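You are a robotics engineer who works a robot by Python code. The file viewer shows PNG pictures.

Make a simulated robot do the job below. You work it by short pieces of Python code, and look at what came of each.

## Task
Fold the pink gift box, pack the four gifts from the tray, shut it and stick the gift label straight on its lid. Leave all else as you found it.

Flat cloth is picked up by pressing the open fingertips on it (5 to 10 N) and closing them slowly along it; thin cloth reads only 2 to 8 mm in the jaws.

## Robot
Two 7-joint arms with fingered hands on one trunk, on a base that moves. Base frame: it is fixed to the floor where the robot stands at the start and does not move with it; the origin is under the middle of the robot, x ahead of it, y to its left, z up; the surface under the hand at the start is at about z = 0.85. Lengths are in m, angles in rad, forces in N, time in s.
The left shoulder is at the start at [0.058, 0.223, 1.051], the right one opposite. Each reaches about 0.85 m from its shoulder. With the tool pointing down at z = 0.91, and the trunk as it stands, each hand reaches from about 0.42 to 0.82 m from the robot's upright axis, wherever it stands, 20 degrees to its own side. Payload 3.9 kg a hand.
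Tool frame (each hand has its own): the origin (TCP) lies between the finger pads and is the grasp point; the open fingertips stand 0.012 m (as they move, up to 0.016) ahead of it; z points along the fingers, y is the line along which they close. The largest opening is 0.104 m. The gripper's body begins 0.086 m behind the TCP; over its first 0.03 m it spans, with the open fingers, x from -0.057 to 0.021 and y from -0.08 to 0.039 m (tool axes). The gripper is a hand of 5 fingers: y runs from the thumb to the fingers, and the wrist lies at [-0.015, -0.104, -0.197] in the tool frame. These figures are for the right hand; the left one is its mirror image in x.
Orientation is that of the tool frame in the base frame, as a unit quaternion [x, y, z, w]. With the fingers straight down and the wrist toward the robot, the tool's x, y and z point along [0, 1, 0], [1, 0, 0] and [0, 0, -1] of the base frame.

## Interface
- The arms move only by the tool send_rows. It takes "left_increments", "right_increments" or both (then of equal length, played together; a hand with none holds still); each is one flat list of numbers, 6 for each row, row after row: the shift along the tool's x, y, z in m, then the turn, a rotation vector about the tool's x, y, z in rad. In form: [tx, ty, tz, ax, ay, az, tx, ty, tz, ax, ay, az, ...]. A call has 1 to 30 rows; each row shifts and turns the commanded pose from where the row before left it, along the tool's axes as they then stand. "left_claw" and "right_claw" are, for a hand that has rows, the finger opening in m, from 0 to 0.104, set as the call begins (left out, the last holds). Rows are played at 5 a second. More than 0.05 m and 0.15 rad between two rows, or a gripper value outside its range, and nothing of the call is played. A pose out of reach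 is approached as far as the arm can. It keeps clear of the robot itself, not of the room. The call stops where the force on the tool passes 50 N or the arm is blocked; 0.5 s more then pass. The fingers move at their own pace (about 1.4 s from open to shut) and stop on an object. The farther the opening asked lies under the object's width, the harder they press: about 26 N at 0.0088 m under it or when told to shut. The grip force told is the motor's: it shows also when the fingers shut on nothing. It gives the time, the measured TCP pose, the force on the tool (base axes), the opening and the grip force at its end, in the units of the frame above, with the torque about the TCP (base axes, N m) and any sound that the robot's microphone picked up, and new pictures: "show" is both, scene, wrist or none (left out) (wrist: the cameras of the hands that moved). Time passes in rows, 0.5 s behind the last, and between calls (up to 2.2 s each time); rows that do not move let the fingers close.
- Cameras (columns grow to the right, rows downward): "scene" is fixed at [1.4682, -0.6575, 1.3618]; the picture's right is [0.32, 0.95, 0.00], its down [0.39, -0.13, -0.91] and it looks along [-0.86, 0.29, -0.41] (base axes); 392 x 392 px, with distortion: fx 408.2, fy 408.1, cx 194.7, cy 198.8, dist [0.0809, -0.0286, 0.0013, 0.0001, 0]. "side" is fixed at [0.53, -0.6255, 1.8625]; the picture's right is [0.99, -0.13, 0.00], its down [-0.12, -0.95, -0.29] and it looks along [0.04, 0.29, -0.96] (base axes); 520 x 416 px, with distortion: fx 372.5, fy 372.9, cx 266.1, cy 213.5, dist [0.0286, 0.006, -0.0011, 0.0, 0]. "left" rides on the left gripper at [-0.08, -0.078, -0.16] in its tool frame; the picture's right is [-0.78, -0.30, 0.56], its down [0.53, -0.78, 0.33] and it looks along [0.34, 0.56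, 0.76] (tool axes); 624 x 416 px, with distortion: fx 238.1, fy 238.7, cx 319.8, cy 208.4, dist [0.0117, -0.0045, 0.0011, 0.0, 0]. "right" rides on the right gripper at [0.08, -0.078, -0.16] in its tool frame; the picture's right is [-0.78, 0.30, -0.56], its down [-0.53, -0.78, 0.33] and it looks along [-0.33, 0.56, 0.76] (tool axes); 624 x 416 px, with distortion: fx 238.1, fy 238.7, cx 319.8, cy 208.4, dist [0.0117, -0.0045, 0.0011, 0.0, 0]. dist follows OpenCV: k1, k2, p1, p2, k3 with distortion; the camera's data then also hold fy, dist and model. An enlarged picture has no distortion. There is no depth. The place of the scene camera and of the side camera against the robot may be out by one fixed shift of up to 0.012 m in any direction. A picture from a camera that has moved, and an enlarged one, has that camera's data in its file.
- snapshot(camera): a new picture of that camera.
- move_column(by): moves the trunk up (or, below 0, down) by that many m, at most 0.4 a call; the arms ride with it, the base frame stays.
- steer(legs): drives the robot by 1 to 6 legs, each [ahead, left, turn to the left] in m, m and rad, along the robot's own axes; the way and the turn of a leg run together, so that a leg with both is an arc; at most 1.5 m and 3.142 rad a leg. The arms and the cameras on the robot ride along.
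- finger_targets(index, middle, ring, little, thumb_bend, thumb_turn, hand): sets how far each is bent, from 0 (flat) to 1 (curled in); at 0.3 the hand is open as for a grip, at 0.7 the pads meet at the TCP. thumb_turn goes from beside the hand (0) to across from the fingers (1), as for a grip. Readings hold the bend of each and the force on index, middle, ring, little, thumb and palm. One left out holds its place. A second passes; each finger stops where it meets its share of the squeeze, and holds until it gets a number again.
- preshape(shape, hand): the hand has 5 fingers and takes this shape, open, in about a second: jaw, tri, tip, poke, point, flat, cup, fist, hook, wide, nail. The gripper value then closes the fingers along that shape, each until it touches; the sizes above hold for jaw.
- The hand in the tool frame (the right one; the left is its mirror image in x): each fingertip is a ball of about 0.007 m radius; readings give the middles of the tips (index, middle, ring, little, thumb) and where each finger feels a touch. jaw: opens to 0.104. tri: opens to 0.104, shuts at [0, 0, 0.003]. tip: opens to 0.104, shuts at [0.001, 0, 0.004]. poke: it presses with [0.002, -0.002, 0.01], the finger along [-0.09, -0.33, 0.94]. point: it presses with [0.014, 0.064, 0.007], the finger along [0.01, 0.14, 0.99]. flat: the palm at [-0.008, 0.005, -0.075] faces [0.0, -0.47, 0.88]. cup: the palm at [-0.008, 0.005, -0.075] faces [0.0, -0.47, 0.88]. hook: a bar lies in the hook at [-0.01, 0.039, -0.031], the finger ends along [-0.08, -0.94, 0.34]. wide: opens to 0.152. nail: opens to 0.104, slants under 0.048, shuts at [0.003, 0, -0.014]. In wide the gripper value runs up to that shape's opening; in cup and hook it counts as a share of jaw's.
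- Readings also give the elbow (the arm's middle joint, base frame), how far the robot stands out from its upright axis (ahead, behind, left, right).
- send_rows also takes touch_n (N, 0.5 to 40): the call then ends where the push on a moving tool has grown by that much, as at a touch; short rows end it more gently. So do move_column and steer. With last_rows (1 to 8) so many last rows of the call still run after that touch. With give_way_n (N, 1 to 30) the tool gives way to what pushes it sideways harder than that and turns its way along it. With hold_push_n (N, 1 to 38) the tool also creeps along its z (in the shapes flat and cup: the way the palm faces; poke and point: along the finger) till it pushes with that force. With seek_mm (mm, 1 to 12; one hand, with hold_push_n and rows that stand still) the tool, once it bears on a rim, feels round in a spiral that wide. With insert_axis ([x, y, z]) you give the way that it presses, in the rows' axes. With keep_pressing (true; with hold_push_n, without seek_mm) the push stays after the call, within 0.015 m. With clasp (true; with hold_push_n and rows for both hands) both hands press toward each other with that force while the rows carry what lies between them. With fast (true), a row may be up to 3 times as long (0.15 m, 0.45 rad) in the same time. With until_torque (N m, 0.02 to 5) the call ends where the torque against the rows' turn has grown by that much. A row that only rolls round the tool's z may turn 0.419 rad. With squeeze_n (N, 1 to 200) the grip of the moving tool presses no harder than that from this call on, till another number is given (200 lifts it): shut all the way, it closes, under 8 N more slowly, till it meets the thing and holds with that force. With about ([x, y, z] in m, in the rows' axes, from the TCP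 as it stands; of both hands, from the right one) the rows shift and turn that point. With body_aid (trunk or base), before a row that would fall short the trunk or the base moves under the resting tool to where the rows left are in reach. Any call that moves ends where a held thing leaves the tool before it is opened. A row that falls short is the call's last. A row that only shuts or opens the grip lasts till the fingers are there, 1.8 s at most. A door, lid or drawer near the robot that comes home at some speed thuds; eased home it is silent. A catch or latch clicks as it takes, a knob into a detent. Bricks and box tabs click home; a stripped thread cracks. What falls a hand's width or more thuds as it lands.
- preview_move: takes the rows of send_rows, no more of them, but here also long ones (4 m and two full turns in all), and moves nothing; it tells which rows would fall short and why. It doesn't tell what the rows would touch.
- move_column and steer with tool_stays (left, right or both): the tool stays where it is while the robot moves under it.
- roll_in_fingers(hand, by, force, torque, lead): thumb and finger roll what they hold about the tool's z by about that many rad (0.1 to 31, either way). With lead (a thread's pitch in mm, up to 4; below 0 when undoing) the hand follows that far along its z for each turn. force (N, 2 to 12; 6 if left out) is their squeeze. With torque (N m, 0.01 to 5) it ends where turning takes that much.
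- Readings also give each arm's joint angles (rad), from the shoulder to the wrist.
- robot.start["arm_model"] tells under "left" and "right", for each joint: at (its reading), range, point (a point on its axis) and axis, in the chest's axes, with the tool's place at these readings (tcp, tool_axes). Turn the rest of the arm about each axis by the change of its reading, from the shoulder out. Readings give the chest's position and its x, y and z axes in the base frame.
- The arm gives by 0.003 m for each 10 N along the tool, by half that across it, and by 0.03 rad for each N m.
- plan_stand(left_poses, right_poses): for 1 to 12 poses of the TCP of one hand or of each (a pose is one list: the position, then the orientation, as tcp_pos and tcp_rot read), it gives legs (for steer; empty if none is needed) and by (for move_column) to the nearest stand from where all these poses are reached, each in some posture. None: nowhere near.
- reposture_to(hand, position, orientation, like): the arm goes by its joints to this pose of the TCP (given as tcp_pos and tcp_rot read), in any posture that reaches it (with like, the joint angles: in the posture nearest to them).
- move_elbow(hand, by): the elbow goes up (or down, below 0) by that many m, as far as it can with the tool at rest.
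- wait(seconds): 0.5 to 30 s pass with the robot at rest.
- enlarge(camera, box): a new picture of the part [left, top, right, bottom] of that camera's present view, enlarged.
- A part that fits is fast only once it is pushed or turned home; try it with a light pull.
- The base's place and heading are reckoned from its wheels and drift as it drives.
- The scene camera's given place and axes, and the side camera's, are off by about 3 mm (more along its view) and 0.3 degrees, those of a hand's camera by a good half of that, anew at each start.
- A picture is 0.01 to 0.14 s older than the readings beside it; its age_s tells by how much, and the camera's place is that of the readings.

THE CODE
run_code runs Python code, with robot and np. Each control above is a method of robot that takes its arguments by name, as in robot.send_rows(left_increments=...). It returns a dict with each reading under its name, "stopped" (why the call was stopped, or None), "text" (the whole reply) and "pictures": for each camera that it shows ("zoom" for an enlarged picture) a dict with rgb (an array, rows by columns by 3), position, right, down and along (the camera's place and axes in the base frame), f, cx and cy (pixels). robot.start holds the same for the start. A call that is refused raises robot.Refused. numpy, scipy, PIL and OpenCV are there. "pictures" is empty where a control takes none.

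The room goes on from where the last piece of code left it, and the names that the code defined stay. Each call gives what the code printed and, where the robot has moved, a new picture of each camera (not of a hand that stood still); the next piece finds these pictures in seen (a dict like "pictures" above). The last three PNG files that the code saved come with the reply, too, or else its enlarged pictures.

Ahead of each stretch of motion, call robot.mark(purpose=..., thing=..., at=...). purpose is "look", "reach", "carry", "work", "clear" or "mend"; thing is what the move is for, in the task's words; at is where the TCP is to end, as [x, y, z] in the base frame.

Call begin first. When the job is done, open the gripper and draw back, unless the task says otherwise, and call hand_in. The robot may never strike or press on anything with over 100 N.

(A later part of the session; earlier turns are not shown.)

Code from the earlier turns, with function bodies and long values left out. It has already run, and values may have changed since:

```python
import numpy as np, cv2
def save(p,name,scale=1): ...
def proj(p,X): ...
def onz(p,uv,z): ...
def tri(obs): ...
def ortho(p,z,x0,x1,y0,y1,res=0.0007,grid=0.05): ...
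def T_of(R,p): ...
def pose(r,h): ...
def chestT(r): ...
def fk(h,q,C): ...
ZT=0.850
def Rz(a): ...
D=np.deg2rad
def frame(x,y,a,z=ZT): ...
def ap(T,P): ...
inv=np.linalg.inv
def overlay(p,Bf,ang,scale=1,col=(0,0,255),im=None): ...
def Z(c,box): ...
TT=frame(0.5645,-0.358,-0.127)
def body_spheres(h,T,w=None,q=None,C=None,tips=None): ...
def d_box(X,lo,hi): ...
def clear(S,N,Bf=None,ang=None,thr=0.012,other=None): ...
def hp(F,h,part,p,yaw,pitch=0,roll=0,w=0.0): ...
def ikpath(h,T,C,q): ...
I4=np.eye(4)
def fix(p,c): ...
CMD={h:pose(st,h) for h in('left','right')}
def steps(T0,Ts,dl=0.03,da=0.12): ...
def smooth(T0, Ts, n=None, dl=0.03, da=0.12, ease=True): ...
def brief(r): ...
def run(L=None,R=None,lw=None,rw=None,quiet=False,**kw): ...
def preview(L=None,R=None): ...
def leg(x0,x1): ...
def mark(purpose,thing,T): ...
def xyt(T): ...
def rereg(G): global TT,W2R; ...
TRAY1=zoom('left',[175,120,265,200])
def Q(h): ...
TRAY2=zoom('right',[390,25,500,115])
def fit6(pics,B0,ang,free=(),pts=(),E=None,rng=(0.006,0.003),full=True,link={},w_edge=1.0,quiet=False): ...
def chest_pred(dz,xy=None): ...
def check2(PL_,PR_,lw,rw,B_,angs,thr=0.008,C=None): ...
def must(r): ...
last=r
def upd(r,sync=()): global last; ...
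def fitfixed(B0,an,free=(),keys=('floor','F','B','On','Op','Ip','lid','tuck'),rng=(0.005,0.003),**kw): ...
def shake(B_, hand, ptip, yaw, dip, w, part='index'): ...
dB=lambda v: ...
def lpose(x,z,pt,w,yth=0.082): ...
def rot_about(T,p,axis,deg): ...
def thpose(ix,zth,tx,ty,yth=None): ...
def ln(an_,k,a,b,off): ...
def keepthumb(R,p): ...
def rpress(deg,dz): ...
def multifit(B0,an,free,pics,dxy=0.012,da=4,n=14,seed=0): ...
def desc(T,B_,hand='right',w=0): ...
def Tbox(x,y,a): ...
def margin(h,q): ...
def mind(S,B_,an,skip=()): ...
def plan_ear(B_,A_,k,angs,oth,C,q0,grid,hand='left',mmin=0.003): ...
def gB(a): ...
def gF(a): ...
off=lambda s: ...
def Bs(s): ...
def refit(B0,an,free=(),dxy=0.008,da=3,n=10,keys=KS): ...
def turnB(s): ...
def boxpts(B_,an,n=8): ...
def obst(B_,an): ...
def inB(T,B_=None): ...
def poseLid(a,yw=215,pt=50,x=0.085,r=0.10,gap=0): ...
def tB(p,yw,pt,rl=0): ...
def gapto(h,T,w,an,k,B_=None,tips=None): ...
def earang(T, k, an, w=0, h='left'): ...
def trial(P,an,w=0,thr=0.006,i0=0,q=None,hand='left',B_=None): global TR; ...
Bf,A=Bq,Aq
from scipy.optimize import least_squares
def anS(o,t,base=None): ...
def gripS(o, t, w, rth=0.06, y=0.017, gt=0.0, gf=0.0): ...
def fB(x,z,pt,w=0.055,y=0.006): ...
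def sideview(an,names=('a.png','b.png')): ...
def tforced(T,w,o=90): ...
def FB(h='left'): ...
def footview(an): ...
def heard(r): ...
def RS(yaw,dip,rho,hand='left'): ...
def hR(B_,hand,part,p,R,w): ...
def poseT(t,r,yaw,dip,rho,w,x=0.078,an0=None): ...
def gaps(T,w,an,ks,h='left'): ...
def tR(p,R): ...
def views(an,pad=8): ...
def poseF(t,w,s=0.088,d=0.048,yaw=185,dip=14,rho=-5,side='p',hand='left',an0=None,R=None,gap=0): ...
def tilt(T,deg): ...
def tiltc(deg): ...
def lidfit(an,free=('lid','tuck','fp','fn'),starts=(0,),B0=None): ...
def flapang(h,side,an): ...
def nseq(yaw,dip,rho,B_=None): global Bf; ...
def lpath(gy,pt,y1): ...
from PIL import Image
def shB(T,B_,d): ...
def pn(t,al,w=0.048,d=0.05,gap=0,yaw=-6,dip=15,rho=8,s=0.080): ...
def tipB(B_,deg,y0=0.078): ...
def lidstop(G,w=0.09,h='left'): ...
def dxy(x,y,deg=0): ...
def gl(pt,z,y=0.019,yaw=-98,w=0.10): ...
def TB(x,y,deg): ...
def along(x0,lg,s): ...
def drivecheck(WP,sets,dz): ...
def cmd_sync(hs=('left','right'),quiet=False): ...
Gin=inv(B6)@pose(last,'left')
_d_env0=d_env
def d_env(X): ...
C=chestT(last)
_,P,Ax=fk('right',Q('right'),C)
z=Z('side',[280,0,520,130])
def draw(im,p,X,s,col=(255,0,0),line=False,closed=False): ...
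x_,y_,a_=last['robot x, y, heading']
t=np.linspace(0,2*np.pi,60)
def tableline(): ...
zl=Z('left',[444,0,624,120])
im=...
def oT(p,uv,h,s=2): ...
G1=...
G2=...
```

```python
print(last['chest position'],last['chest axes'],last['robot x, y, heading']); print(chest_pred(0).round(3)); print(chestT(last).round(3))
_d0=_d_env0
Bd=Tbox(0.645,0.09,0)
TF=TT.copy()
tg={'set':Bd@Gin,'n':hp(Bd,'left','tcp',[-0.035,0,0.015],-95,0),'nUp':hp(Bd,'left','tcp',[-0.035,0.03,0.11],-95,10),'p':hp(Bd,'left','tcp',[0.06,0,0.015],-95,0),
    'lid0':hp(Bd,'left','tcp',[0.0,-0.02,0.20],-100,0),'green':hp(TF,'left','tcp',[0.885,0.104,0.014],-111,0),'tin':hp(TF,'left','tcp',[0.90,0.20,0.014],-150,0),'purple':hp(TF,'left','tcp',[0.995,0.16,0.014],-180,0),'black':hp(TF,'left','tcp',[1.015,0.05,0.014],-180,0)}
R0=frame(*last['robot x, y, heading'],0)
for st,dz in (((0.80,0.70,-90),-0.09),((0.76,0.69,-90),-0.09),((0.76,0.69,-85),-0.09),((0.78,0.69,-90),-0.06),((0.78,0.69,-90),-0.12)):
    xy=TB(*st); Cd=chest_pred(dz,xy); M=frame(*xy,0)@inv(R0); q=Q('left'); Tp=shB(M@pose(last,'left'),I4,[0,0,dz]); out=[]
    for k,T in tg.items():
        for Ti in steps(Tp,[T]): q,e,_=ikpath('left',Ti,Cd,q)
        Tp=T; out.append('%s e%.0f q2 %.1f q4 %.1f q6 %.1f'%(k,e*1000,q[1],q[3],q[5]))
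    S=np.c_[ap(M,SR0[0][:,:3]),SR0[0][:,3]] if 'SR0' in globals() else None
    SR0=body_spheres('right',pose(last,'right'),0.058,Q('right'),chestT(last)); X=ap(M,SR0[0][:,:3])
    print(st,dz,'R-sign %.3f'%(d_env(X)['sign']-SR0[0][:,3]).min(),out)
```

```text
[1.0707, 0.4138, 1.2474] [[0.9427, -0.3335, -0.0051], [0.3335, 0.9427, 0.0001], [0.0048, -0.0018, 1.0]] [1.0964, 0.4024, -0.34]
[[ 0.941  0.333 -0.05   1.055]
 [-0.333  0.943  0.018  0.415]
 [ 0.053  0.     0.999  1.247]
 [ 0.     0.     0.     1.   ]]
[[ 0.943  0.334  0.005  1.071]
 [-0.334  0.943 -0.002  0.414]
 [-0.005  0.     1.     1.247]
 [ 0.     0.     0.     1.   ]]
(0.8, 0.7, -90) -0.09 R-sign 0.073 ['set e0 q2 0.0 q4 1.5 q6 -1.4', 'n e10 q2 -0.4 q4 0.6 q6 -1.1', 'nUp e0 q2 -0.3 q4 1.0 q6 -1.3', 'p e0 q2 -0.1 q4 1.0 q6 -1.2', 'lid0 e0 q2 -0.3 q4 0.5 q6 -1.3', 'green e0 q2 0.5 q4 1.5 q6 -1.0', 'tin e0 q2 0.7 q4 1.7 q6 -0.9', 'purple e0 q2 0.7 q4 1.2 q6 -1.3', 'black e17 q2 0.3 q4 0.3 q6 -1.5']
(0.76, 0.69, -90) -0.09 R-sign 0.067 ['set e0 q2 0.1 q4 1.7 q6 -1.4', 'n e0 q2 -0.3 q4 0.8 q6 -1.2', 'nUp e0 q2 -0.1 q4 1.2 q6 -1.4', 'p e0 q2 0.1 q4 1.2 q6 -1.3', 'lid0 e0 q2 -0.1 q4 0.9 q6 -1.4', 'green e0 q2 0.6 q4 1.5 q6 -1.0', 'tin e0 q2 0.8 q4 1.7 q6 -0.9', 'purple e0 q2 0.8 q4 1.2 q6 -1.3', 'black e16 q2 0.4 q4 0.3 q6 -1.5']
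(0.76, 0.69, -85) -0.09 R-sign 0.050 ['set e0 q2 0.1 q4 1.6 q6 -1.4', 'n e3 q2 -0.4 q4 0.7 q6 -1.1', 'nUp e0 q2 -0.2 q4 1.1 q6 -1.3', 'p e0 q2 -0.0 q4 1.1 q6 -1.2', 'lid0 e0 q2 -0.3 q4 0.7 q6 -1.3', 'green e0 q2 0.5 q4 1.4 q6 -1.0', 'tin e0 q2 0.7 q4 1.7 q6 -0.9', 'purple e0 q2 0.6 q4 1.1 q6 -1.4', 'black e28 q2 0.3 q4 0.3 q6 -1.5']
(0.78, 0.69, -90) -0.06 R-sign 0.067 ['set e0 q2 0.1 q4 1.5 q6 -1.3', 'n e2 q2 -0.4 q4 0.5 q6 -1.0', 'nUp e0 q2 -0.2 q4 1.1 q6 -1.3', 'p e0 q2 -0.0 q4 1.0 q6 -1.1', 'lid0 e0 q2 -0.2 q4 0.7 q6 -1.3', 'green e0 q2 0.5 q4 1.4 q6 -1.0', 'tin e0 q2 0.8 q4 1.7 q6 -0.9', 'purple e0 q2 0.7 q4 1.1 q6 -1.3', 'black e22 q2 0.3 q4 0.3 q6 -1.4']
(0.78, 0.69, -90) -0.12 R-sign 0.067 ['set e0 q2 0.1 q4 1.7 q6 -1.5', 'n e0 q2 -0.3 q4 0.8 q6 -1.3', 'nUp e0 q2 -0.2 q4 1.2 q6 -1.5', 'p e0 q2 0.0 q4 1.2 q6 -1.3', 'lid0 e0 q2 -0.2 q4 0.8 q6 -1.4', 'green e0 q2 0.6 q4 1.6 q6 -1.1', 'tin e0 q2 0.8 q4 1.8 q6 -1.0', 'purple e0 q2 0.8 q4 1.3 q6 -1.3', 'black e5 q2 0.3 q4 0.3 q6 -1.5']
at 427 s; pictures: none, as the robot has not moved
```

```python
def d_env(X):
    o=_d_env0(X); Y=ap(inv(TT),X); r=0.075
    d2=d_box(Y[:,:2],[-0.249+r,-0.207+r],[1.113-r,0.378-r])-r; dz=np.maximum(Y[:,2],-0.8-Y[:,2])
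    o['table']=np.hypot(np.maximum(d2,0),np.maximum(dz,0))+np.minimum(np.maximum(d2,dz),0)
    o['cab']=d_box(Y,[-2,0.72,-0.85],[-1.02,2.0,0.25]); o['shelf']=d_box(Y,[0.28,1.44,-0.85],[1.55,2,1.5]); return o
Bd=Tbox(0.65,0.11,0)
tg.update({'set':Bd@Gin,'n':hp(Bd,'left','tcp',[-0.035,0,0.015],-95,0),'nUp':hp(Bd,'left','tcp',[-0.035,0.03,0.11],-95,10),'p':hp(Bd,'left','tcp',[0.06,0,0.015],-95,0),'lid0':hp(Bd,'left','tcp',[0.0,-0.02,0.20],-100,0)})
SL=body_spheres('left',pose(last,'left'),0.002,Q('left'),chestT(last)); bp=boxpts(pose(last,'left')@inv(Gin),A)
for st,dz in (((0.79,0.69,-96),-0.12),((0.80,0.69,-98),-0.11),((0.80,0.685,-94),-0.12)):
    xy=TB(*st); Cd=chest_pred(dz,xy); M=frame(*xy,0)@inv(R0); q=Q('left'); Tp=shB(M@pose(last,'left'),I4,[0,0,dz]); out=[]
    for k,T in tg.items():
        for Ti in steps(Tp,[T]): q,e,_=ikpath('left',Ti,Cd,q)
        Tp=T; out.append('%s e%.0f q2 %.1f q4 %.1f'%(k,e*1000,q[1],q[3]))
    W2=[np.array(last['robot x, y, heading']),TB(0.68,0.80,-45),xy]
    res=drivecheck(W2,{'R':SR0,'L':SL,'box':(np.c_[bp,np.zeros(len(bp))],['b']*len(bp))},0)
    print(st,dz,out,{k:v for k,v in res.items() if v[0]<0.1}); print(np.round([leg(a,b) for a,b in zip(W2,W2[1:])],3))
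```

```text
(0.79, 0.69, -96) -0.12 ['set e0 q2 0.2 q4 1.8', 'n e0 q2 -0.1 q4 1.1', 'nUp e0 q2 -0.1 q4 1.4', 'p e0 q2 0.2 q4 1.4', 'lid0 e0 q2 -0.0 q4 1.1', 'green e0 q2 0.7 q4 1.7', 'tin e0 q2 1.0 q4 1.9', 'purple e0 q2 1.0 q4 1.4', 'black e0 q2 0.6 q4 0.6'] {('R', 'table'): (0.077, 'upper', 0, 0.0), ('R', 'sign'): (0.067, 'thumbTip', 1, 1.0), 'base-table': (0.025, 1, 1.0)}
[[ 0.234  0.101 -0.574]
 [ 0.145  0.069 -0.89 ]]
(0.8, 0.69, -98) -0.11 ['set e0 q2 0.2 q4 1.8', 'n e0 q2 -0.1 q4 1.0', 'nUp e0 q2 -0.0 q4 1.4', 'p e0 q2 0.2 q4 1.4', 'lid0 e0 q2 -0.0 q4 1.1', 'green e0 q2 0.8 q4 1.7', 'tin e0 q2 1.0 q4 1.9', 'purple e0 q2 1.0 q4 1.5', 'black e0 q2 0.6 q4 0.7'] {('R', 'table'): (0.077, 'upper', 0, 0.0), ('R', 'sign'): (0.069, 'thumbTip', 1, 1.0), 'base-table': (0.025, 1, 1.0)}
[[ 0.234  0.101 -0.574]
 [ 0.148  0.082 -0.925]]
(0.8, 0.685, -94) -0.12 ['set e0 q2 0.1 q4 1.8', 'n e0 q2 -0.2 q4 1.0', 'nUp e0 q2 -0.1 q4 1.3', 'p e0 q2 0.1 q4 1.4', 'lid0 e0 q2 -0.1 q4 1.0', 'green e0 q2 0.7 q4 1.7', 'tin e0 q2 0.9 q4 1.9', 'purple e0 q2 0.9 q4 1.4', 'black e0 q2 0.5 q4 0.6'] {('R', 'table'): (0.077, 'upper', 0, 0.0), ('R', 'sign'): (0.067, 'palm', 1, 0.8), 'base-table': (0.02, 1, 1.0)}
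[[ 0.234  0.101 -0.574]
 [ 0.154  0.074 -0.855]]
at 427 s; pictures: none, as the robot has not moved
```

```python
W2=[np.array(last['robot x, y, heading']),TB(0.69,0.80,-47),TB(0.80,0.69,-98)]
r=robot.steer(legs=[leg(a,b) for a,b in zip(W2,W2[1:])]); upd(r,('left','right')); brief(r)
print(r['robot x, y, heading'],W2[-1]); cmd_sync()
ps={c:fix(robot.snapshot(camera=c)['pictures'][c],c) for c in ('left','right','side')}
im=cv2.resize(ps['left']['rgb'],None,fx=2,fy=2,interpolation=cv2.INTER_CUBIC); draw(im,ps['left'],tableline(),2,line=True); Image.fromarray(im).save('a.png')
```

```text
t 431.5 stopped=None
 l p[ 1.4437 -0.3683  1.047 ] err 0.0mm/0.0deg F[0.0, -0.1, -1.1] w0.0000 g25.8 ff[14.8, 5.0, 2.4, 0.0, 22.3, 0.0] q[ 1.2  0.7 -1.2  1.8  0.8 -1.   0.7]
 r p[ 1.0751 -0.1823  1.2068] err 0.0mm/0.0deg F[0.1, -0.9, -0.4] w0.0574 g0.0 ff[0.2, 0.0, 0.0, 0.0, 0.1, 0.0] q[ 0.   0.4  0.2  2.2  0.4 -0.3  0.9]
[1.4516, 0.2193, -1.822] [ 1.44676126  0.22294071 -1.83941942]
left cmd-meas [-0.1  0.3 -0.5] 0.1 deg
right cmd-meas [ 0.4 -0.2  0. ] 0.13 deg
at 432 s; pictures: scene, right, left, side, a.png
```

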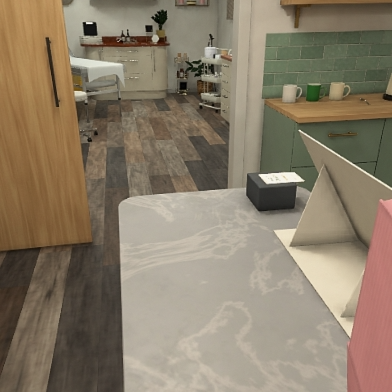

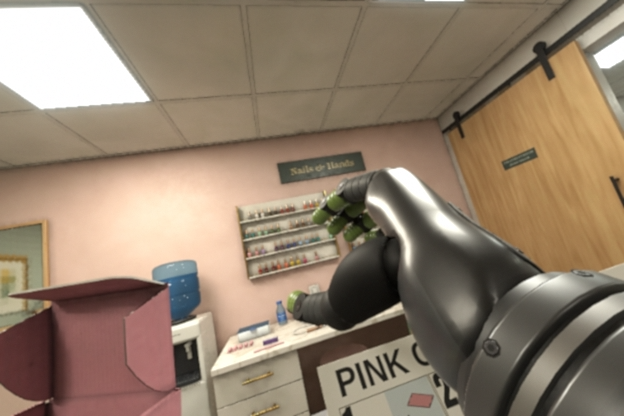

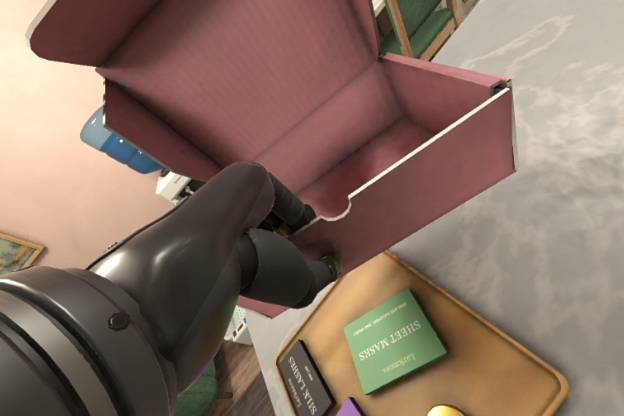

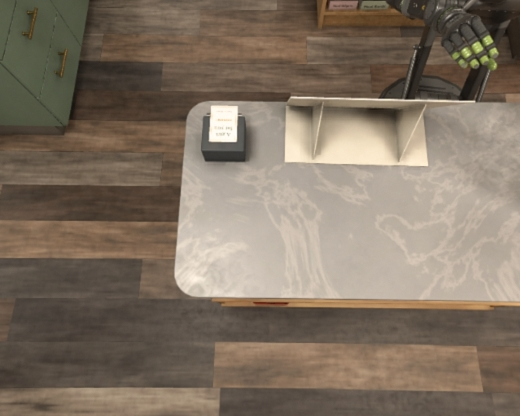

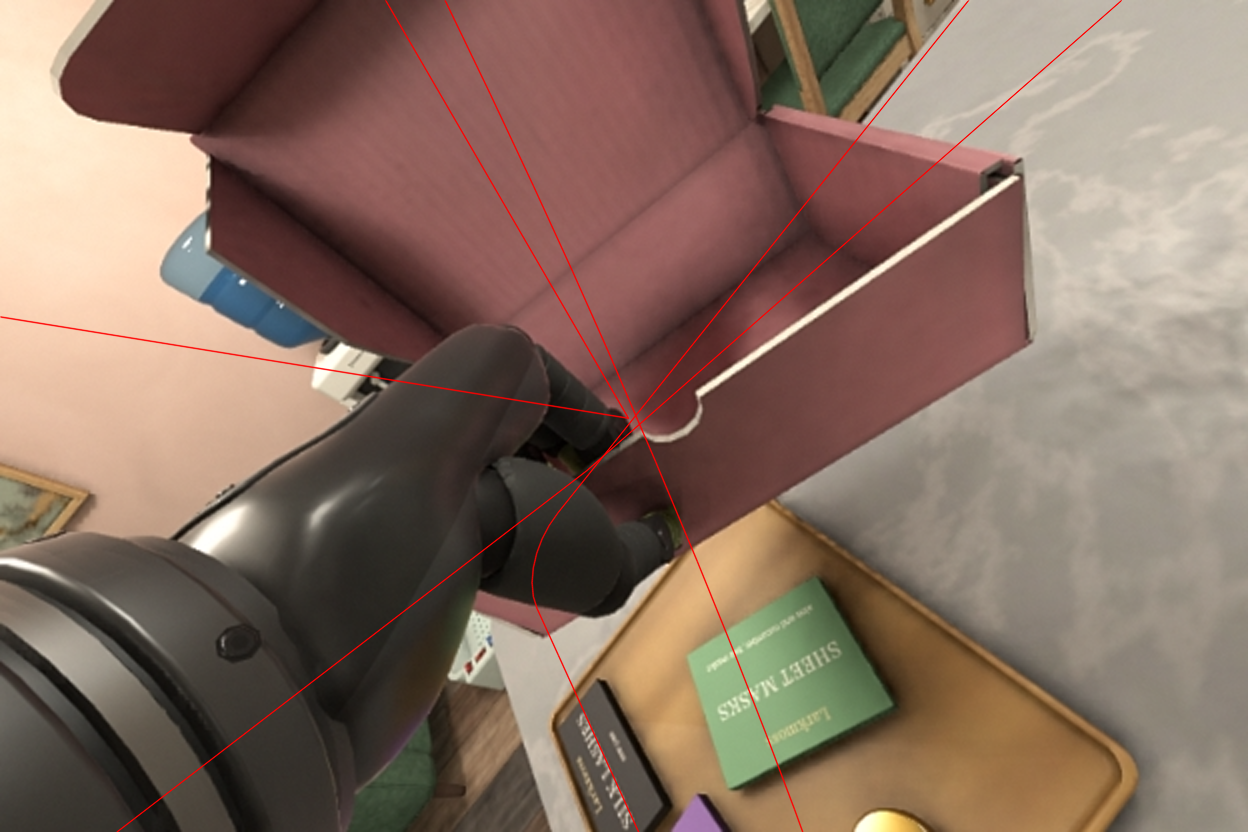

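```python
V1=Z('left',[265,240,575,416]); V1f=ps['left']; save(V1,'a.png',2)
X=ap(pose(last,'right'),last['right_fingertips'])
z=Z('side',[430,15,510,79]); im=cv2.resize(z['rgb'],None,fx=2,fy=2,interpolation=cv2.INTER_CUBIC); uv=draw(im,z,X,2); Image.fromarray(im).save('b.png'); print(uv.round(0))
print('tray',oT(V1f,[(775,497),(1140,765),(550,722)],0.014).tolist(),'edge',oT(V1f,[(950,8),(870,115)],0).tolist(),oT(V1f,[(503,690),(545,825)],0).tolist())
print(V1['rgb'].shape, ap(inv(TT),V1['position']))
```

```text
[[936. 581.]
 [827. 656.]
 [699. 708.]
 [561. 710.]
 [917. 720.]]
tray [[0.826, 0.02], [0.83, 0.235], [1.083, -0.017]] edge [[0.207, -0.226], [0.381, -0.216]] [[1.129, -0.096], [1.129, 0.028]]
(414, 624, 3) [0.85308328 0.24065447 0.33289993]
at 432 s; pictures: a.png, b.png
```

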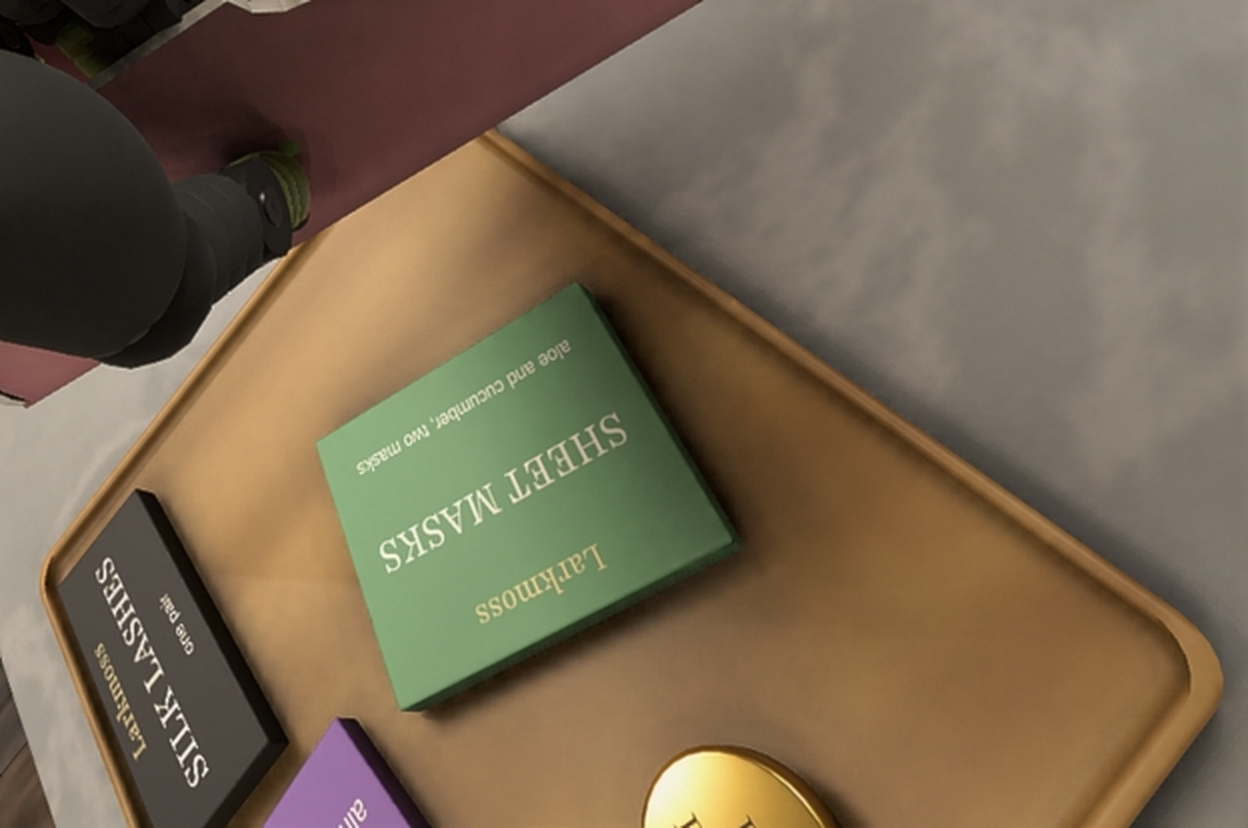

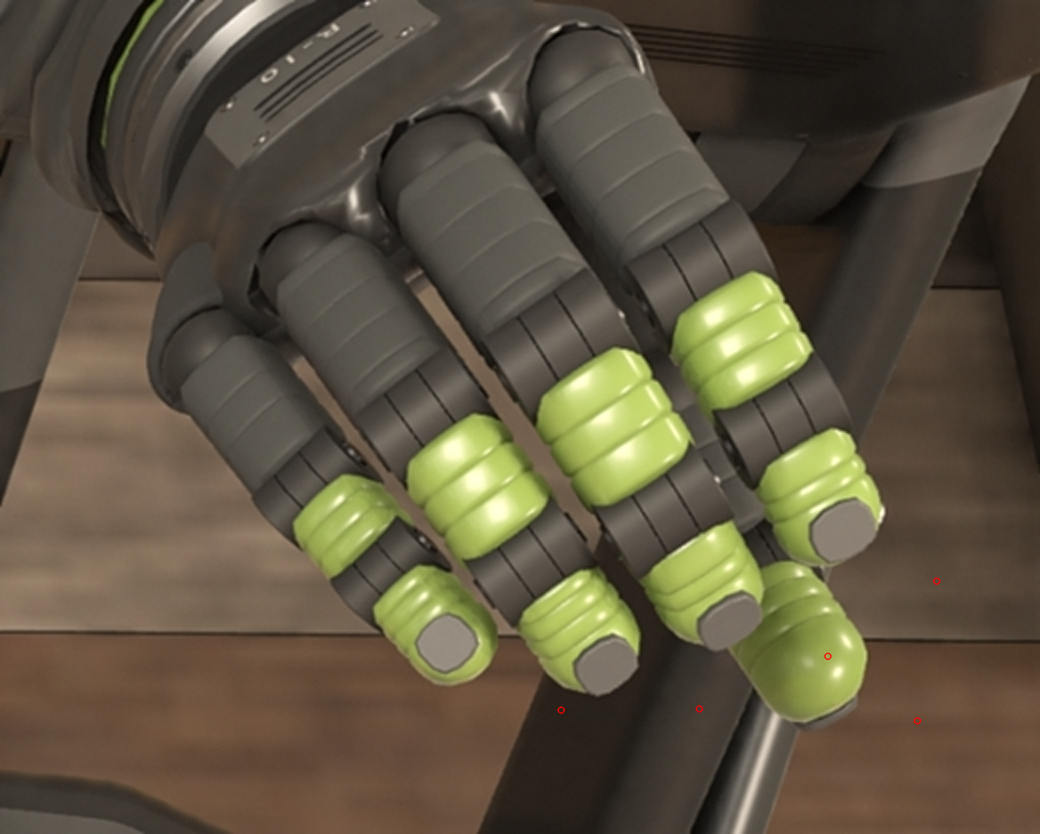

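```python
obs=(np.array([(830,512),(712,595),(590,645),(443,635),(808,665)])+0.5)/2-0.5
Xs=np.array([onz(z,u,x[2])[0] for u,x in zip(obs,X)]); dd=(X-Xs).mean(0); print((X-Xs).round(4))
c0=X.mean(0)*[1,1,0]; G=T_of(np.eye(3),c0+dd*[1,1,0])@T_of(Rz(D(0.6)),[0,0,0])@T_of(np.eye(3),-c0); rereg(G)
print('tray',oT(V1f,[(775,497),(1140,765),(550,722)],0.014).tolist(),'edge',oT(V1f,[(950,8),(870,115)],0).tolist(),oT(V1f,[(503,690),(545,825)],0).tolist())
print('base in T',np.round(xyt(inv(TT)@frame(*last['robot x, y, heading'])),3))
Bd=Tbox(0.65,0.11,0); DZ=-0.115
C=chestT(last); Cd=chest_pred(DZ)
Gs=hp(Bd,'left','tcp',[0.029,0.075,0.0362],-98,14)
Gh=shB(Gs,I4,[0,0,-DZ])
work=[(hp(Bd,'left','tcp',[-0.035,0,0.015],-95,0),0.09),(hp(Bd,'left','tcp',[-0.035,0.02,0.11],-95,8),0.09),(Gs,0.03),(hp(Bd,'left','tcp',[0.0,-0.02,0.21],-100,0),0.1)]
SW=[]; q=Q('left'); Tp=Gs
for T,w_ in work:
    for Ti in steps(Tp,[T]): q,e,_=ikpath('left',Ti,Cd,q)
    Tp=T; SW.append(body_spheres('left',T,w_,q,Cd)); print(round(e*1000),clear(*SW[-1],Bd,A,0.008))
SW=(np.vstack([s[0] for s in SW]),sum([s[1] for s in SW],[]))
for dq in ([0,0,0.25,0.1,0,0,0],[0.1,0,0.3,0.15,0,0,0],[0.1,-0.05,0.4,0.15,0,0,0],[0.2,-0.05,0.35,0.15,0,0,0]):
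    qt=Q('right')+np.array(dq); T=fk('right',qt,C)[0]; T2=shB(T,I4,[0,0,DZ]); q2,e,_=ikpath('right',T2,Cd,qt); S=body_spheres('right',T2,0.058,q2,Cd)
    d=np.linalg.norm(S[0][:,None,:3]-SW[0][None,:,:3],axis=2)-S[0][:,None,3]-SW[0][None,:,3]
    print(dq,ap(inv(TT),T2[:3,3]).round(3),q2.round(2),round(e*1000),{k:round(float((v-S[0][:,3]).min()),3) for k,v in d_env(S[0][:,:3]).items() if k in('sign','table')},'left',d.min().round(3))
```

```text
[[ 0.0123 -0.0143  0.    ]
 [ 0.0144 -0.0132  0.    ]
 [ 0.0135 -0.0136  0.    ]
 [ 0.0146 -0.016   0.    ]
 [ 0.0146 -0.0128  0.    ]]
tray [[0.808, 0.028], [0.815, 0.243], [1.065, -0.011]] edge [[0.187, -0.211], [0.36, -0.203]] [[1.11, -0.091], [1.111, 0.033]]
base in T [ 0.795  0.696 -1.703]
0 ['middleTip-table 4', 'middleTip-floor 1']
0 []
0 ['thumbTip-F 8']
0 ['index-lid -8', 'index-tuck -5']
[0, 0, 0.25, 0.1, 0, 0, 0] [0.396 0.312 0.324] [ 0.05  0.41  0.47  2.4   0.39 -0.27  0.93] 0 {'table': 0.178, 'sign': 0.087} left 0.114
[0.1, 0, 0.3, 0.15, 0, 0, 0] [0.395 0.342 0.388] [ 0.16  0.42  0.52  2.45  0.4  -0.28  0.93] 0 {'table': 0.187, 'sign': 0.141} left 0.152
[0.1, -0.05, 0.4, 0.15, 0, 0, 0] [0.358 0.364 0.394] [ 0.16  0.37  0.63  2.45  0.4  -0.28  0.94] 0 {'table': 0.191, 'sign': 0.16} left 0.191
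[0.2, -0.05, 0.35, 0.15, 0, 0, 0] [0.377 0.365 0.426] [ 0.27  0.37  0.57  2.45  0.4  -0.3   0.94] 0 {'table': 0.173, 'sign': 0.18} left 0.195
at 432 s; pictures: none, as the robot has not moved
```

```python
RP=fk('right',Q('right')+np.array([0,0,0.25,0.1,0,0,0]),C)[0]; RP=CMD['right']@inv(fk('right',Q('right'),C)[0])@RP
PL_=smooth(CMD['left'],[Gh],n=11); PR_=smooth(CMD['right'],[RP],n=7); PR_+=[PR_[-1]]*4
check2(PL_,PR_,0.002,0.058,None,A,thr=0.02)
print([round(float(d_env(boxpts(T@inv(Gin),A))['sign'].min()),3) for T in PL_[::2]])
rp=preview(L=PL_,R=PR_)
if 'every row' in rp['text']:
    mark('carry','gift box',Gs)
    r=must(run(L=PL_,R=PR_))
    V2f=fix(robot.snapshot(camera='left')['pictures']['left'],'left')
    dz=0.8865-r['left_tcp_pos'][2]; print(dz)
    r=robot.move_column(by=float(dz)); upd(r,('left','right')); brief(r); cmd_sync()
```

```text
[0.247, 0.215, 0.18, 0.146, 0.116, 0.093]
every row is in reach
t 434.8 stopped=None
 l p[ 1.2763 -0.2732  1.0012] err 0.9mm/0.3deg F[-0.1, -0.3, -0.6] w0.0000 g26.4 ff[15.4, 5.4, 2.5, 0.0, 23.5, 0.0] q[ 1.1  0.2 -1.3  1.7  0.3 -1.6  1.3]
 r p[ 1.0088 -0.1153  1.2857] err 2.7mm/0.2deg F[-0.1, 0.0, 0.3] w0.0574 g0.1 ff[0.0, 0.1, 0.0, 0.1, 0.0, 0.0] q[ 0.   0.4  0.4  2.3  0.4 -0.3  0.9]
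   >> left joints allow a turn about the tool's z of: [2.967, -1.92]
   >> right joints allow a turn about the tool's z of: [0.698, -4.712]
-0.11470000000000014
t 436.8 stopped=None
 l p[ 1.2765 -0.2736  0.887 ] err 0.0mm/0.0deg F[-0.5, 0.1, -0.1] w0.0000 g25.6 ff[15.6, 4.4, 2.4, 0.0, 22.1, 0.0] q[ 0.8 -0.  -0.9  1.8 -0.1 -1.7  0.8]
 r p[ 1.0102 -0.1164  1.1724] err 0.0mm/0.0deg F[-0.2, -0.4, -0.2] w0.0574 g0.0 ff[0.0, 0.1, 0.0, 0.1, 0.1, 0.0] q[ 0.1  0.4  0.5  2.4  0.5 -0.3  0.8]
left cmd-meas [ 0.2 -0.4 -0.6] 0.4 deg
right cmd-meas [ 0.1 -1.  -0. ] 0.22 deg
at 437 s; pictures: scene, right, left, side
```

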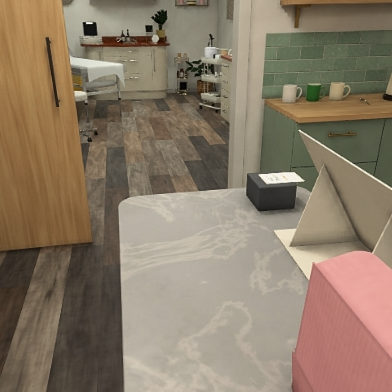

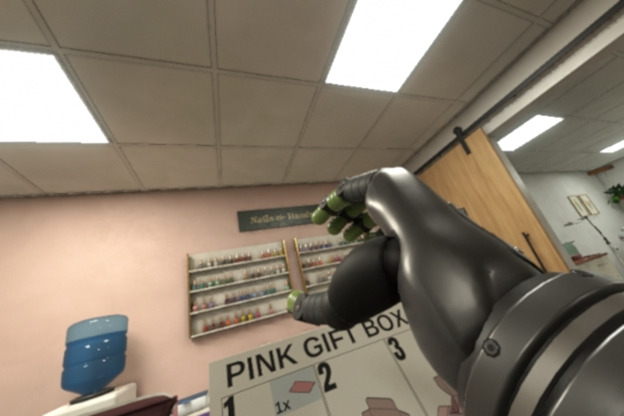

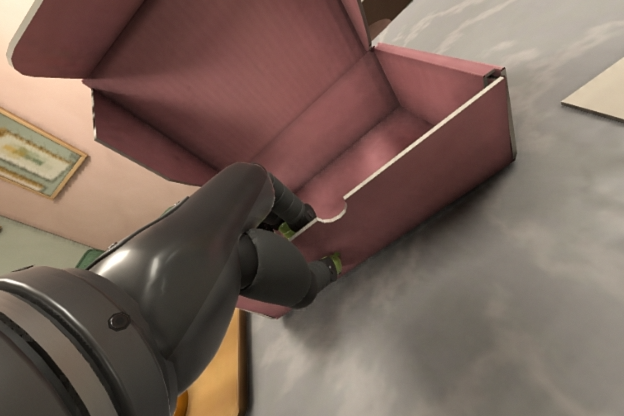

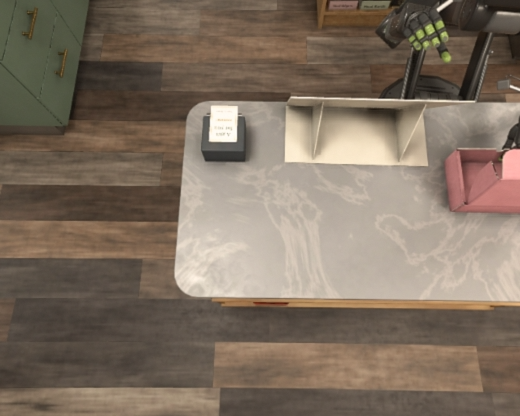

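```python
save(V2f,'a.png',2)
pl=fix(robot.snapshot(camera='left')['pictures']['left'],'left')
Bq,Aq=fit6([pl],Bd,A,free=('lid','tuck','fp','fn'),full=False,rng=(0.008,0.004,0.003))
Image.fromarray(overlay(pl,Bq,Aq,2)).save('b.png')
zs=Z('side',[430,135,520,225]); Image.fromarray(overlay(zs,Bq,Aq,2)).save('c.png')
print(np.round(xyt(inv(TT)@Bq),4))
def movepic(p,G):
    p=dict(p); p.pop('_pk',None); p['position']=ap(G,p['position'])
    for k in('right','down','along'): p[k]=G[:3,:3]@np.array(p[k])
    return p
T1=movepic(TRAY1,G); T2=movepic(TRAY2,G)
u2=lambda uv:(np.array(uv,float)+0.5)/2-0.5
gV1=[(317,443),(578,283),(738,540),(402,709)]
for a,b in zip(gV1,G1['green']):
    X_,res=tri([(V1,u2(a)),(T1,u2(b))]); print(ap(inv(TT),X_).round(4),res)
```

```text
fit [ 1.2336 -0.3448  0.85  ] zyx [-9.2 -0.   0. ] {'lid': 8.3, 'tuck': 66.2, 'fp': 85.2, 'fn': 95.8} n [23] med 0.22 pts 
[ 0.6448  0.1097 -0.0416]
[0.9398 0.0513 0.0164] [0.001 0.001]
[0.8375 0.0899 0.0168] [0.0018 0.0018]
[0.8647 0.165  0.0167] [0.0019 0.0019]
[0.9674 0.1259 0.0182] [0.0016 0.0016]
at 437 s; pictures: a.png, b.png, c.png
```

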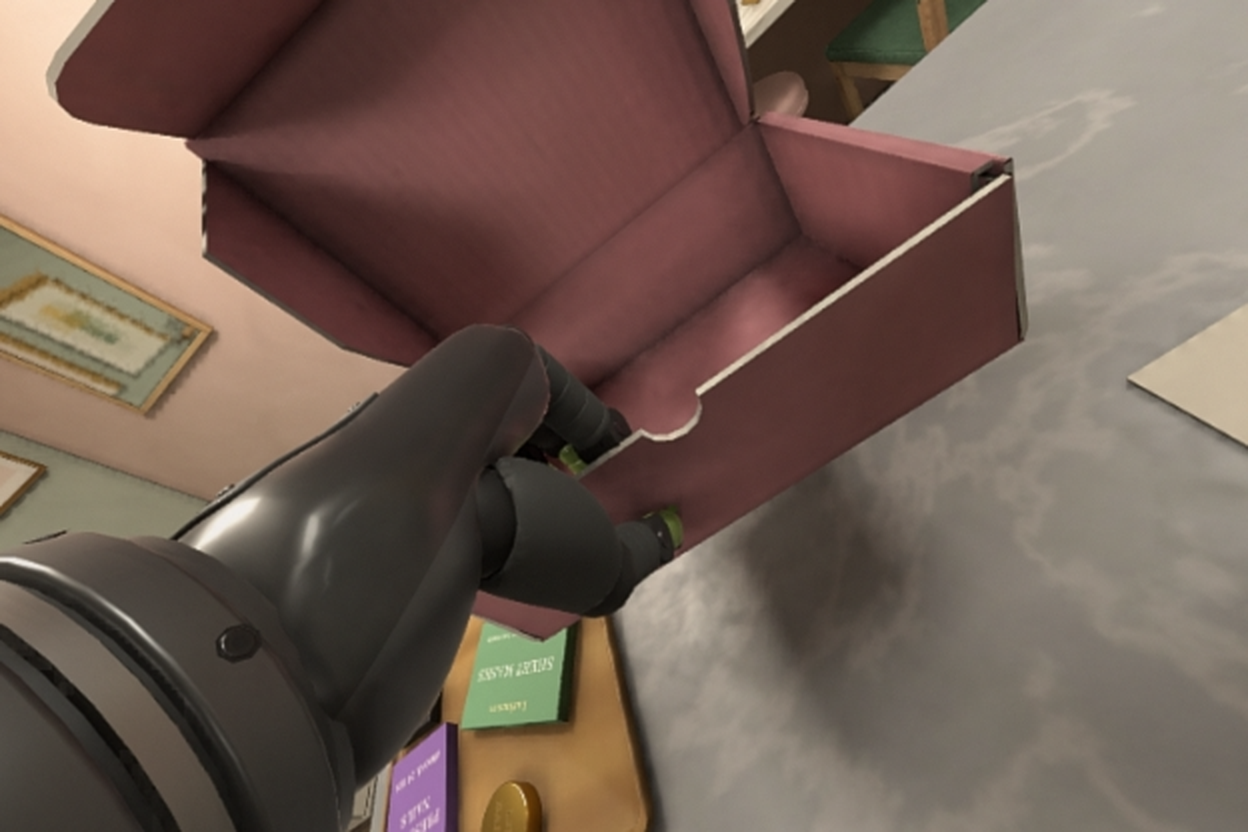

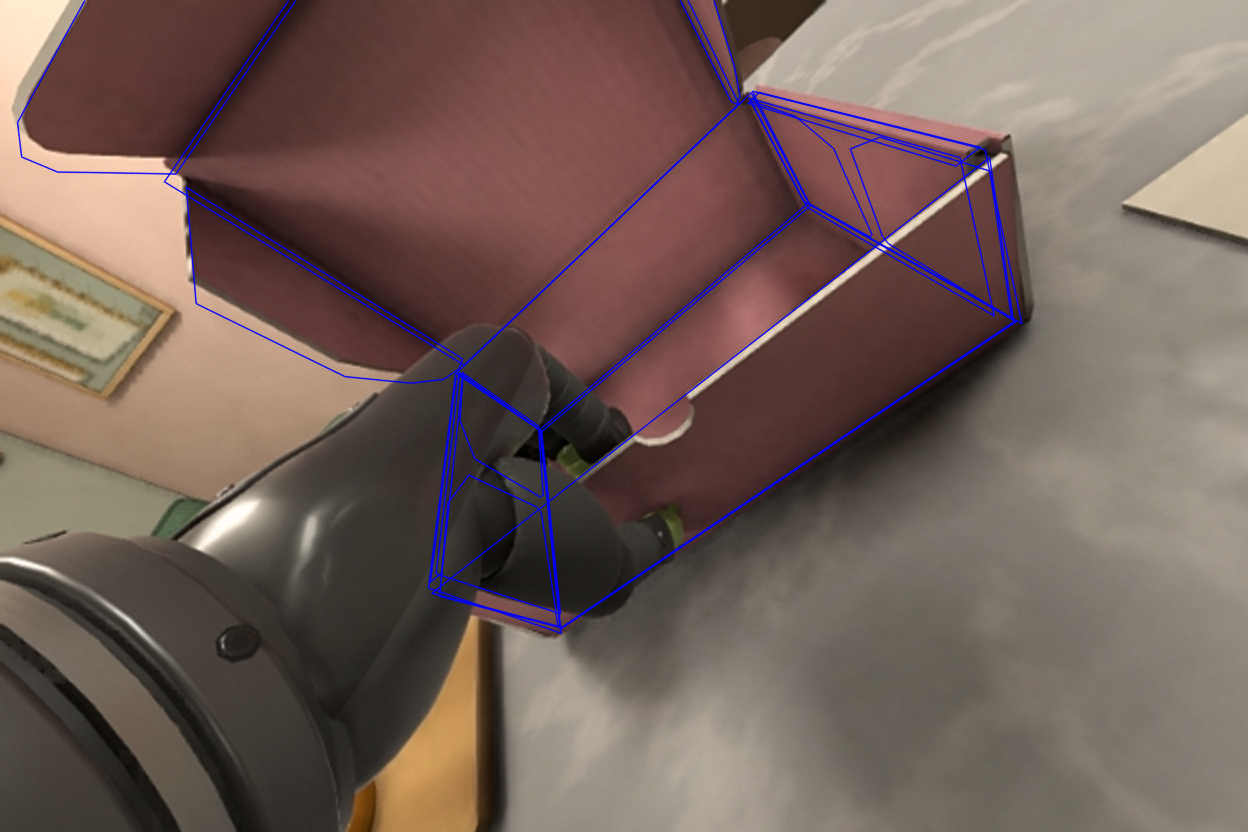

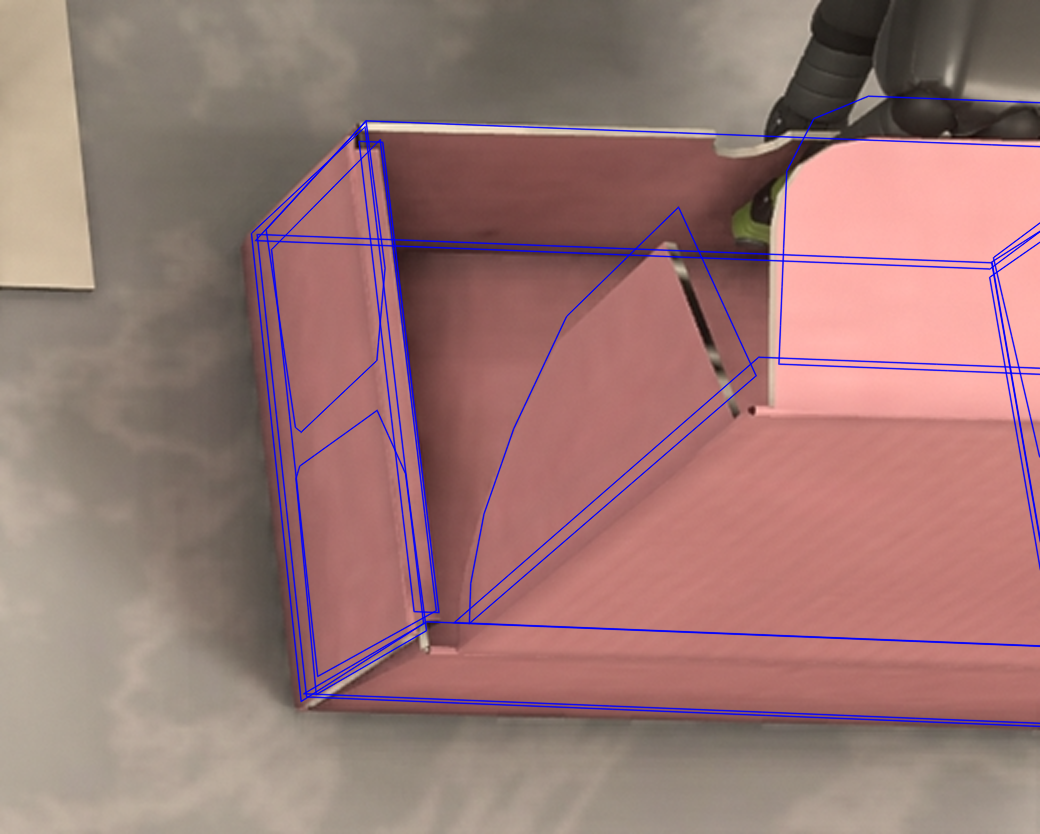

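```python
def crop(p,box,s,name):
    x0,y0,x1,y1=box; im=cv2.resize(p['rgb'][y0:y1,x0:x1],None,fx=s,fy=s,interpolation=cv2.INTER_CUBIC); Image.fromarray(im).save(name); return lambda uv:(np.array(uv,float)+0.5)/s-0.5+[x0,y0]
f2_=crop(V2f,(180,300,340,416),8,'a.png')
for nm,a,b in (('g3',(402,709),(462,727)),('g2',(738,540),(560,720)),('p',(339,718),(445,724))):
    X_,res=tri([(V1,u2(a)),(V2f,u2(b))]); print(nm,ap(inv(TT),X_).round(4),res)
for h in (0.018,0.022,0.026):
    P=ap(inv(TT),onz(V1,u2(gV1),ZT+h))[:,:2]; print(h,P.mean(0).round(4),np.linalg.norm(P-np.roll(P,1,0),axis=1).round(4))
```

```text
g3 [0.968  0.1254 0.0146] [0.0007 0.0007]
g2 [0.8642 0.166  0.0141] [0.0002 0.0002]
p [0.9847 0.1153 0.0184] [0.0001 0.0001]
0.018 [0.9016 0.1101] [0.0791 0.1091 0.0795 0.1102]
0.022 [0.9008 0.1119] [0.0781 0.1078 0.0785 0.1088]
0.026 [0.9    0.1136] [0.0771 0.1064 0.0775 0.1074]
at 437 s; pictures: a.png
```

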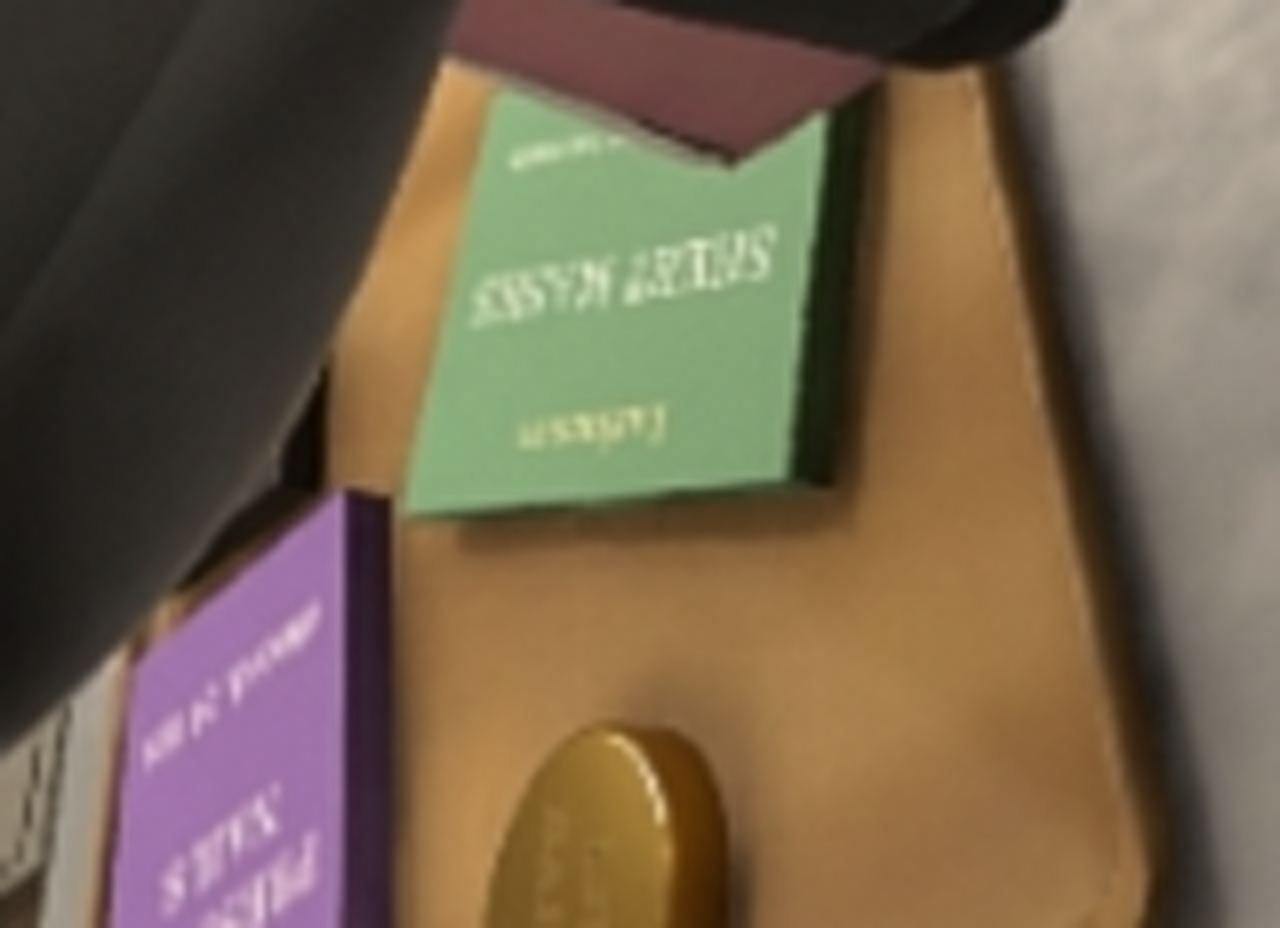

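```python
def thick(p,top,bot,Xt):
    s=least_squares(lambda h:(proj(p,Xt-[0,0,h[0]])[0]-proj(p,Xt)[0])-(np.array(bot)-np.array(top)),[0.015]); return round(float(s.x[0]),4)
def XT(x,y,h): return ap(TT,[x,y,h])
print('green',thick(V2f,f2_((790,480)),f2_((832,483)),XT(0.864,0.166,0.016)),thick(T2,u2((711,526)),u2((688,546)),XT(0.94,0.051,0.016)),thick(T2,u2((580,470)),u2((556,490)),XT(0.8375,0.09,0.016)),thick(T1,u2((667,461)),u2((686,474)),XT(0.8375,0.09,0.016)))
print('purple',thick(V2f,f2_((345,490)),f2_((390,497)),XT(0.985,0.115,0.019)),thick(T2,u2((520,154)),u2((499,165)),XT(0.975,0.21,0.019)),thick(T1,u2((428,569)),u2((446,578)),XT(0.975,0.21,0.019)))
print('black',thick(T2,u2((820,607)),u2((795,625)),XT(1.01,0.0,0.019)),thick(T1,u2((644,184)),u2((663,196)),XT(1.01,0.0,0.019)))
print('tin',thick(T2,u2((460,188)),u2((432,203)),XT(0.9,0.2,0.019)),thick(V2f,f2_((672,850)),f2_((727,850)),XT(0.9,0.2,0.019)))
im=cv2.resize(T2['rgb'],None,fx=2,fy=2,interpolation=cv2.INTER_CUBIC)
print('black V1',oT(V1,[(140,490),(272,738),(56,588)],0.019).tolist(),'purple',oT(V1,[(339,718),(263,827),(412,827)],0.019).tolist())
for k in G1: print(k,oT(T1,G1[k],0.019).tolist())
o=ortho(V1,ZT+0.019,*[v for v in (ap(TT,[0.78,0.1,0])[0],ap(TT,[1.10,0.1,0])[0],ap(TT,[1.0,-0.05,0])[1],ap(TT,[0.85,0.27,0])[1])],res=0.0004); Image.fromarray(o).save('a.png')
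```

```text
green 0.0101 0.0094 0.009 0.0103
purple 0.011 0.007 0.0093
black 0.0099 0.0105
tin 0.009 0.0119
black V1 [[1.006, 0.006], [1.007, 0.103], [1.057, 0.003]] purple [[0.984, 0.115], [1.023, 0.117], [0.983, 0.148]]
black [[1.057, 0.001], [1.007, 0.001], [1.004, 0.099], [1.054, 0.1]]
purple [[1.05, 0.116], [0.983, 0.112], [0.973, 0.21], [1.044, 0.216]]
green [[0.936, 0.05], [0.835, 0.088], [0.862, 0.162], [0.968, 0.125]]
tin [[0.927, 0.183], [0.908, 0.223], [0.94, 0.212], [0.897, 0.191]]
at 437 s; pictures: a.png
```

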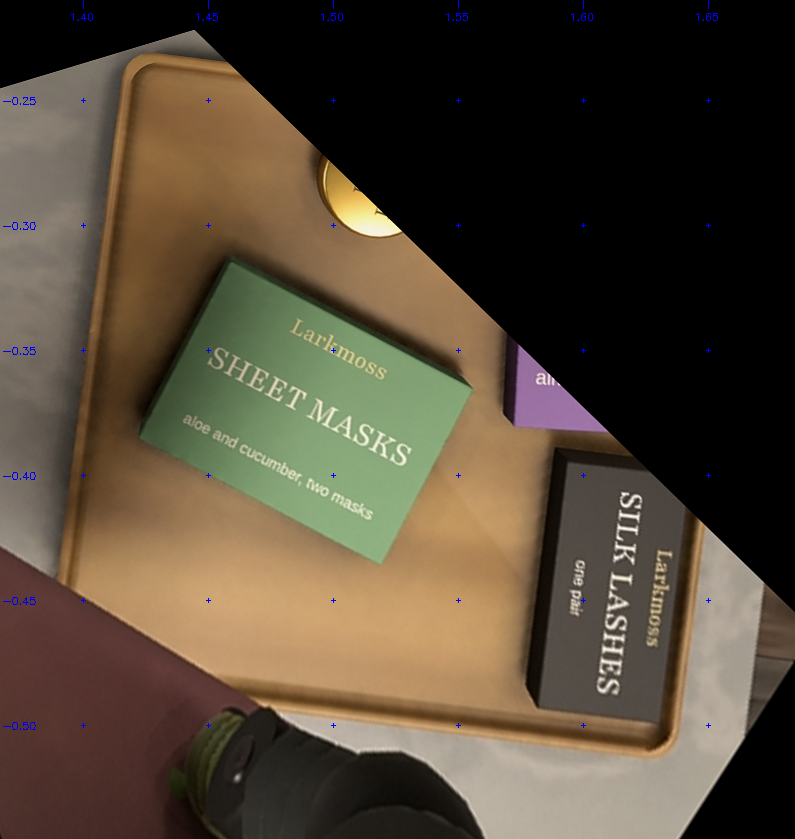

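```python
Bf=Bq; A.update(lid=5,tuck=66,fp=88,fn=96,B=86)
C=chestT(last); oth=body_spheres('right',pose(last,'right'),0.058,Q('right'),C)
def gT(x,y,z,yaw,pt=1.2,rl=0): return hp(TT,'left',[0.002,0,0],[x,y,z],yaw,pt,rl)
Pg=ap(inv(TT),onz(V1,u2(gV1),ZT+0.0165))[:,:2]; cg=Pg.mean(0); e=(Pg[1]-Pg[0]+Pg[2]-Pg[3]); yg=np.rad2deg(np.arctan2(e[1],e[0]))+90-360; print(cg.round(4),yg)
Kpre=gT(*cg,0.034,yg)
K=[hp(Bf,'left','tcp',[0.031,0.078,0.045],-98,14),hp(Bf,'left','tcp',[0.036,0.090,0.090],-99,11),hp(Bf,'left','tcp',[0.10,0.105,0.112],-102,7),gT(0.875,0.15,0.098,-108,3),gT(cg[0]-0.002,cg[1]+0.004,0.06,yg),Kpre]
P=smooth(CMD['left'],K,n=16)
q=trial(P,A,w=lambda i:min(0.096,0.0148*(i+1)),thr=0.012); rp=preview(L=P)
```

```text
[0.9019 0.1094] -111.10815699007526
q4max 2.04 [(0, ['upper-table 2', 'thumbTip-F 4'], 0), (1, ['upper-table 8', 'indexTip-F 10'], 0)]
every row is in reach
at 437 s; pictures: scene, side
```

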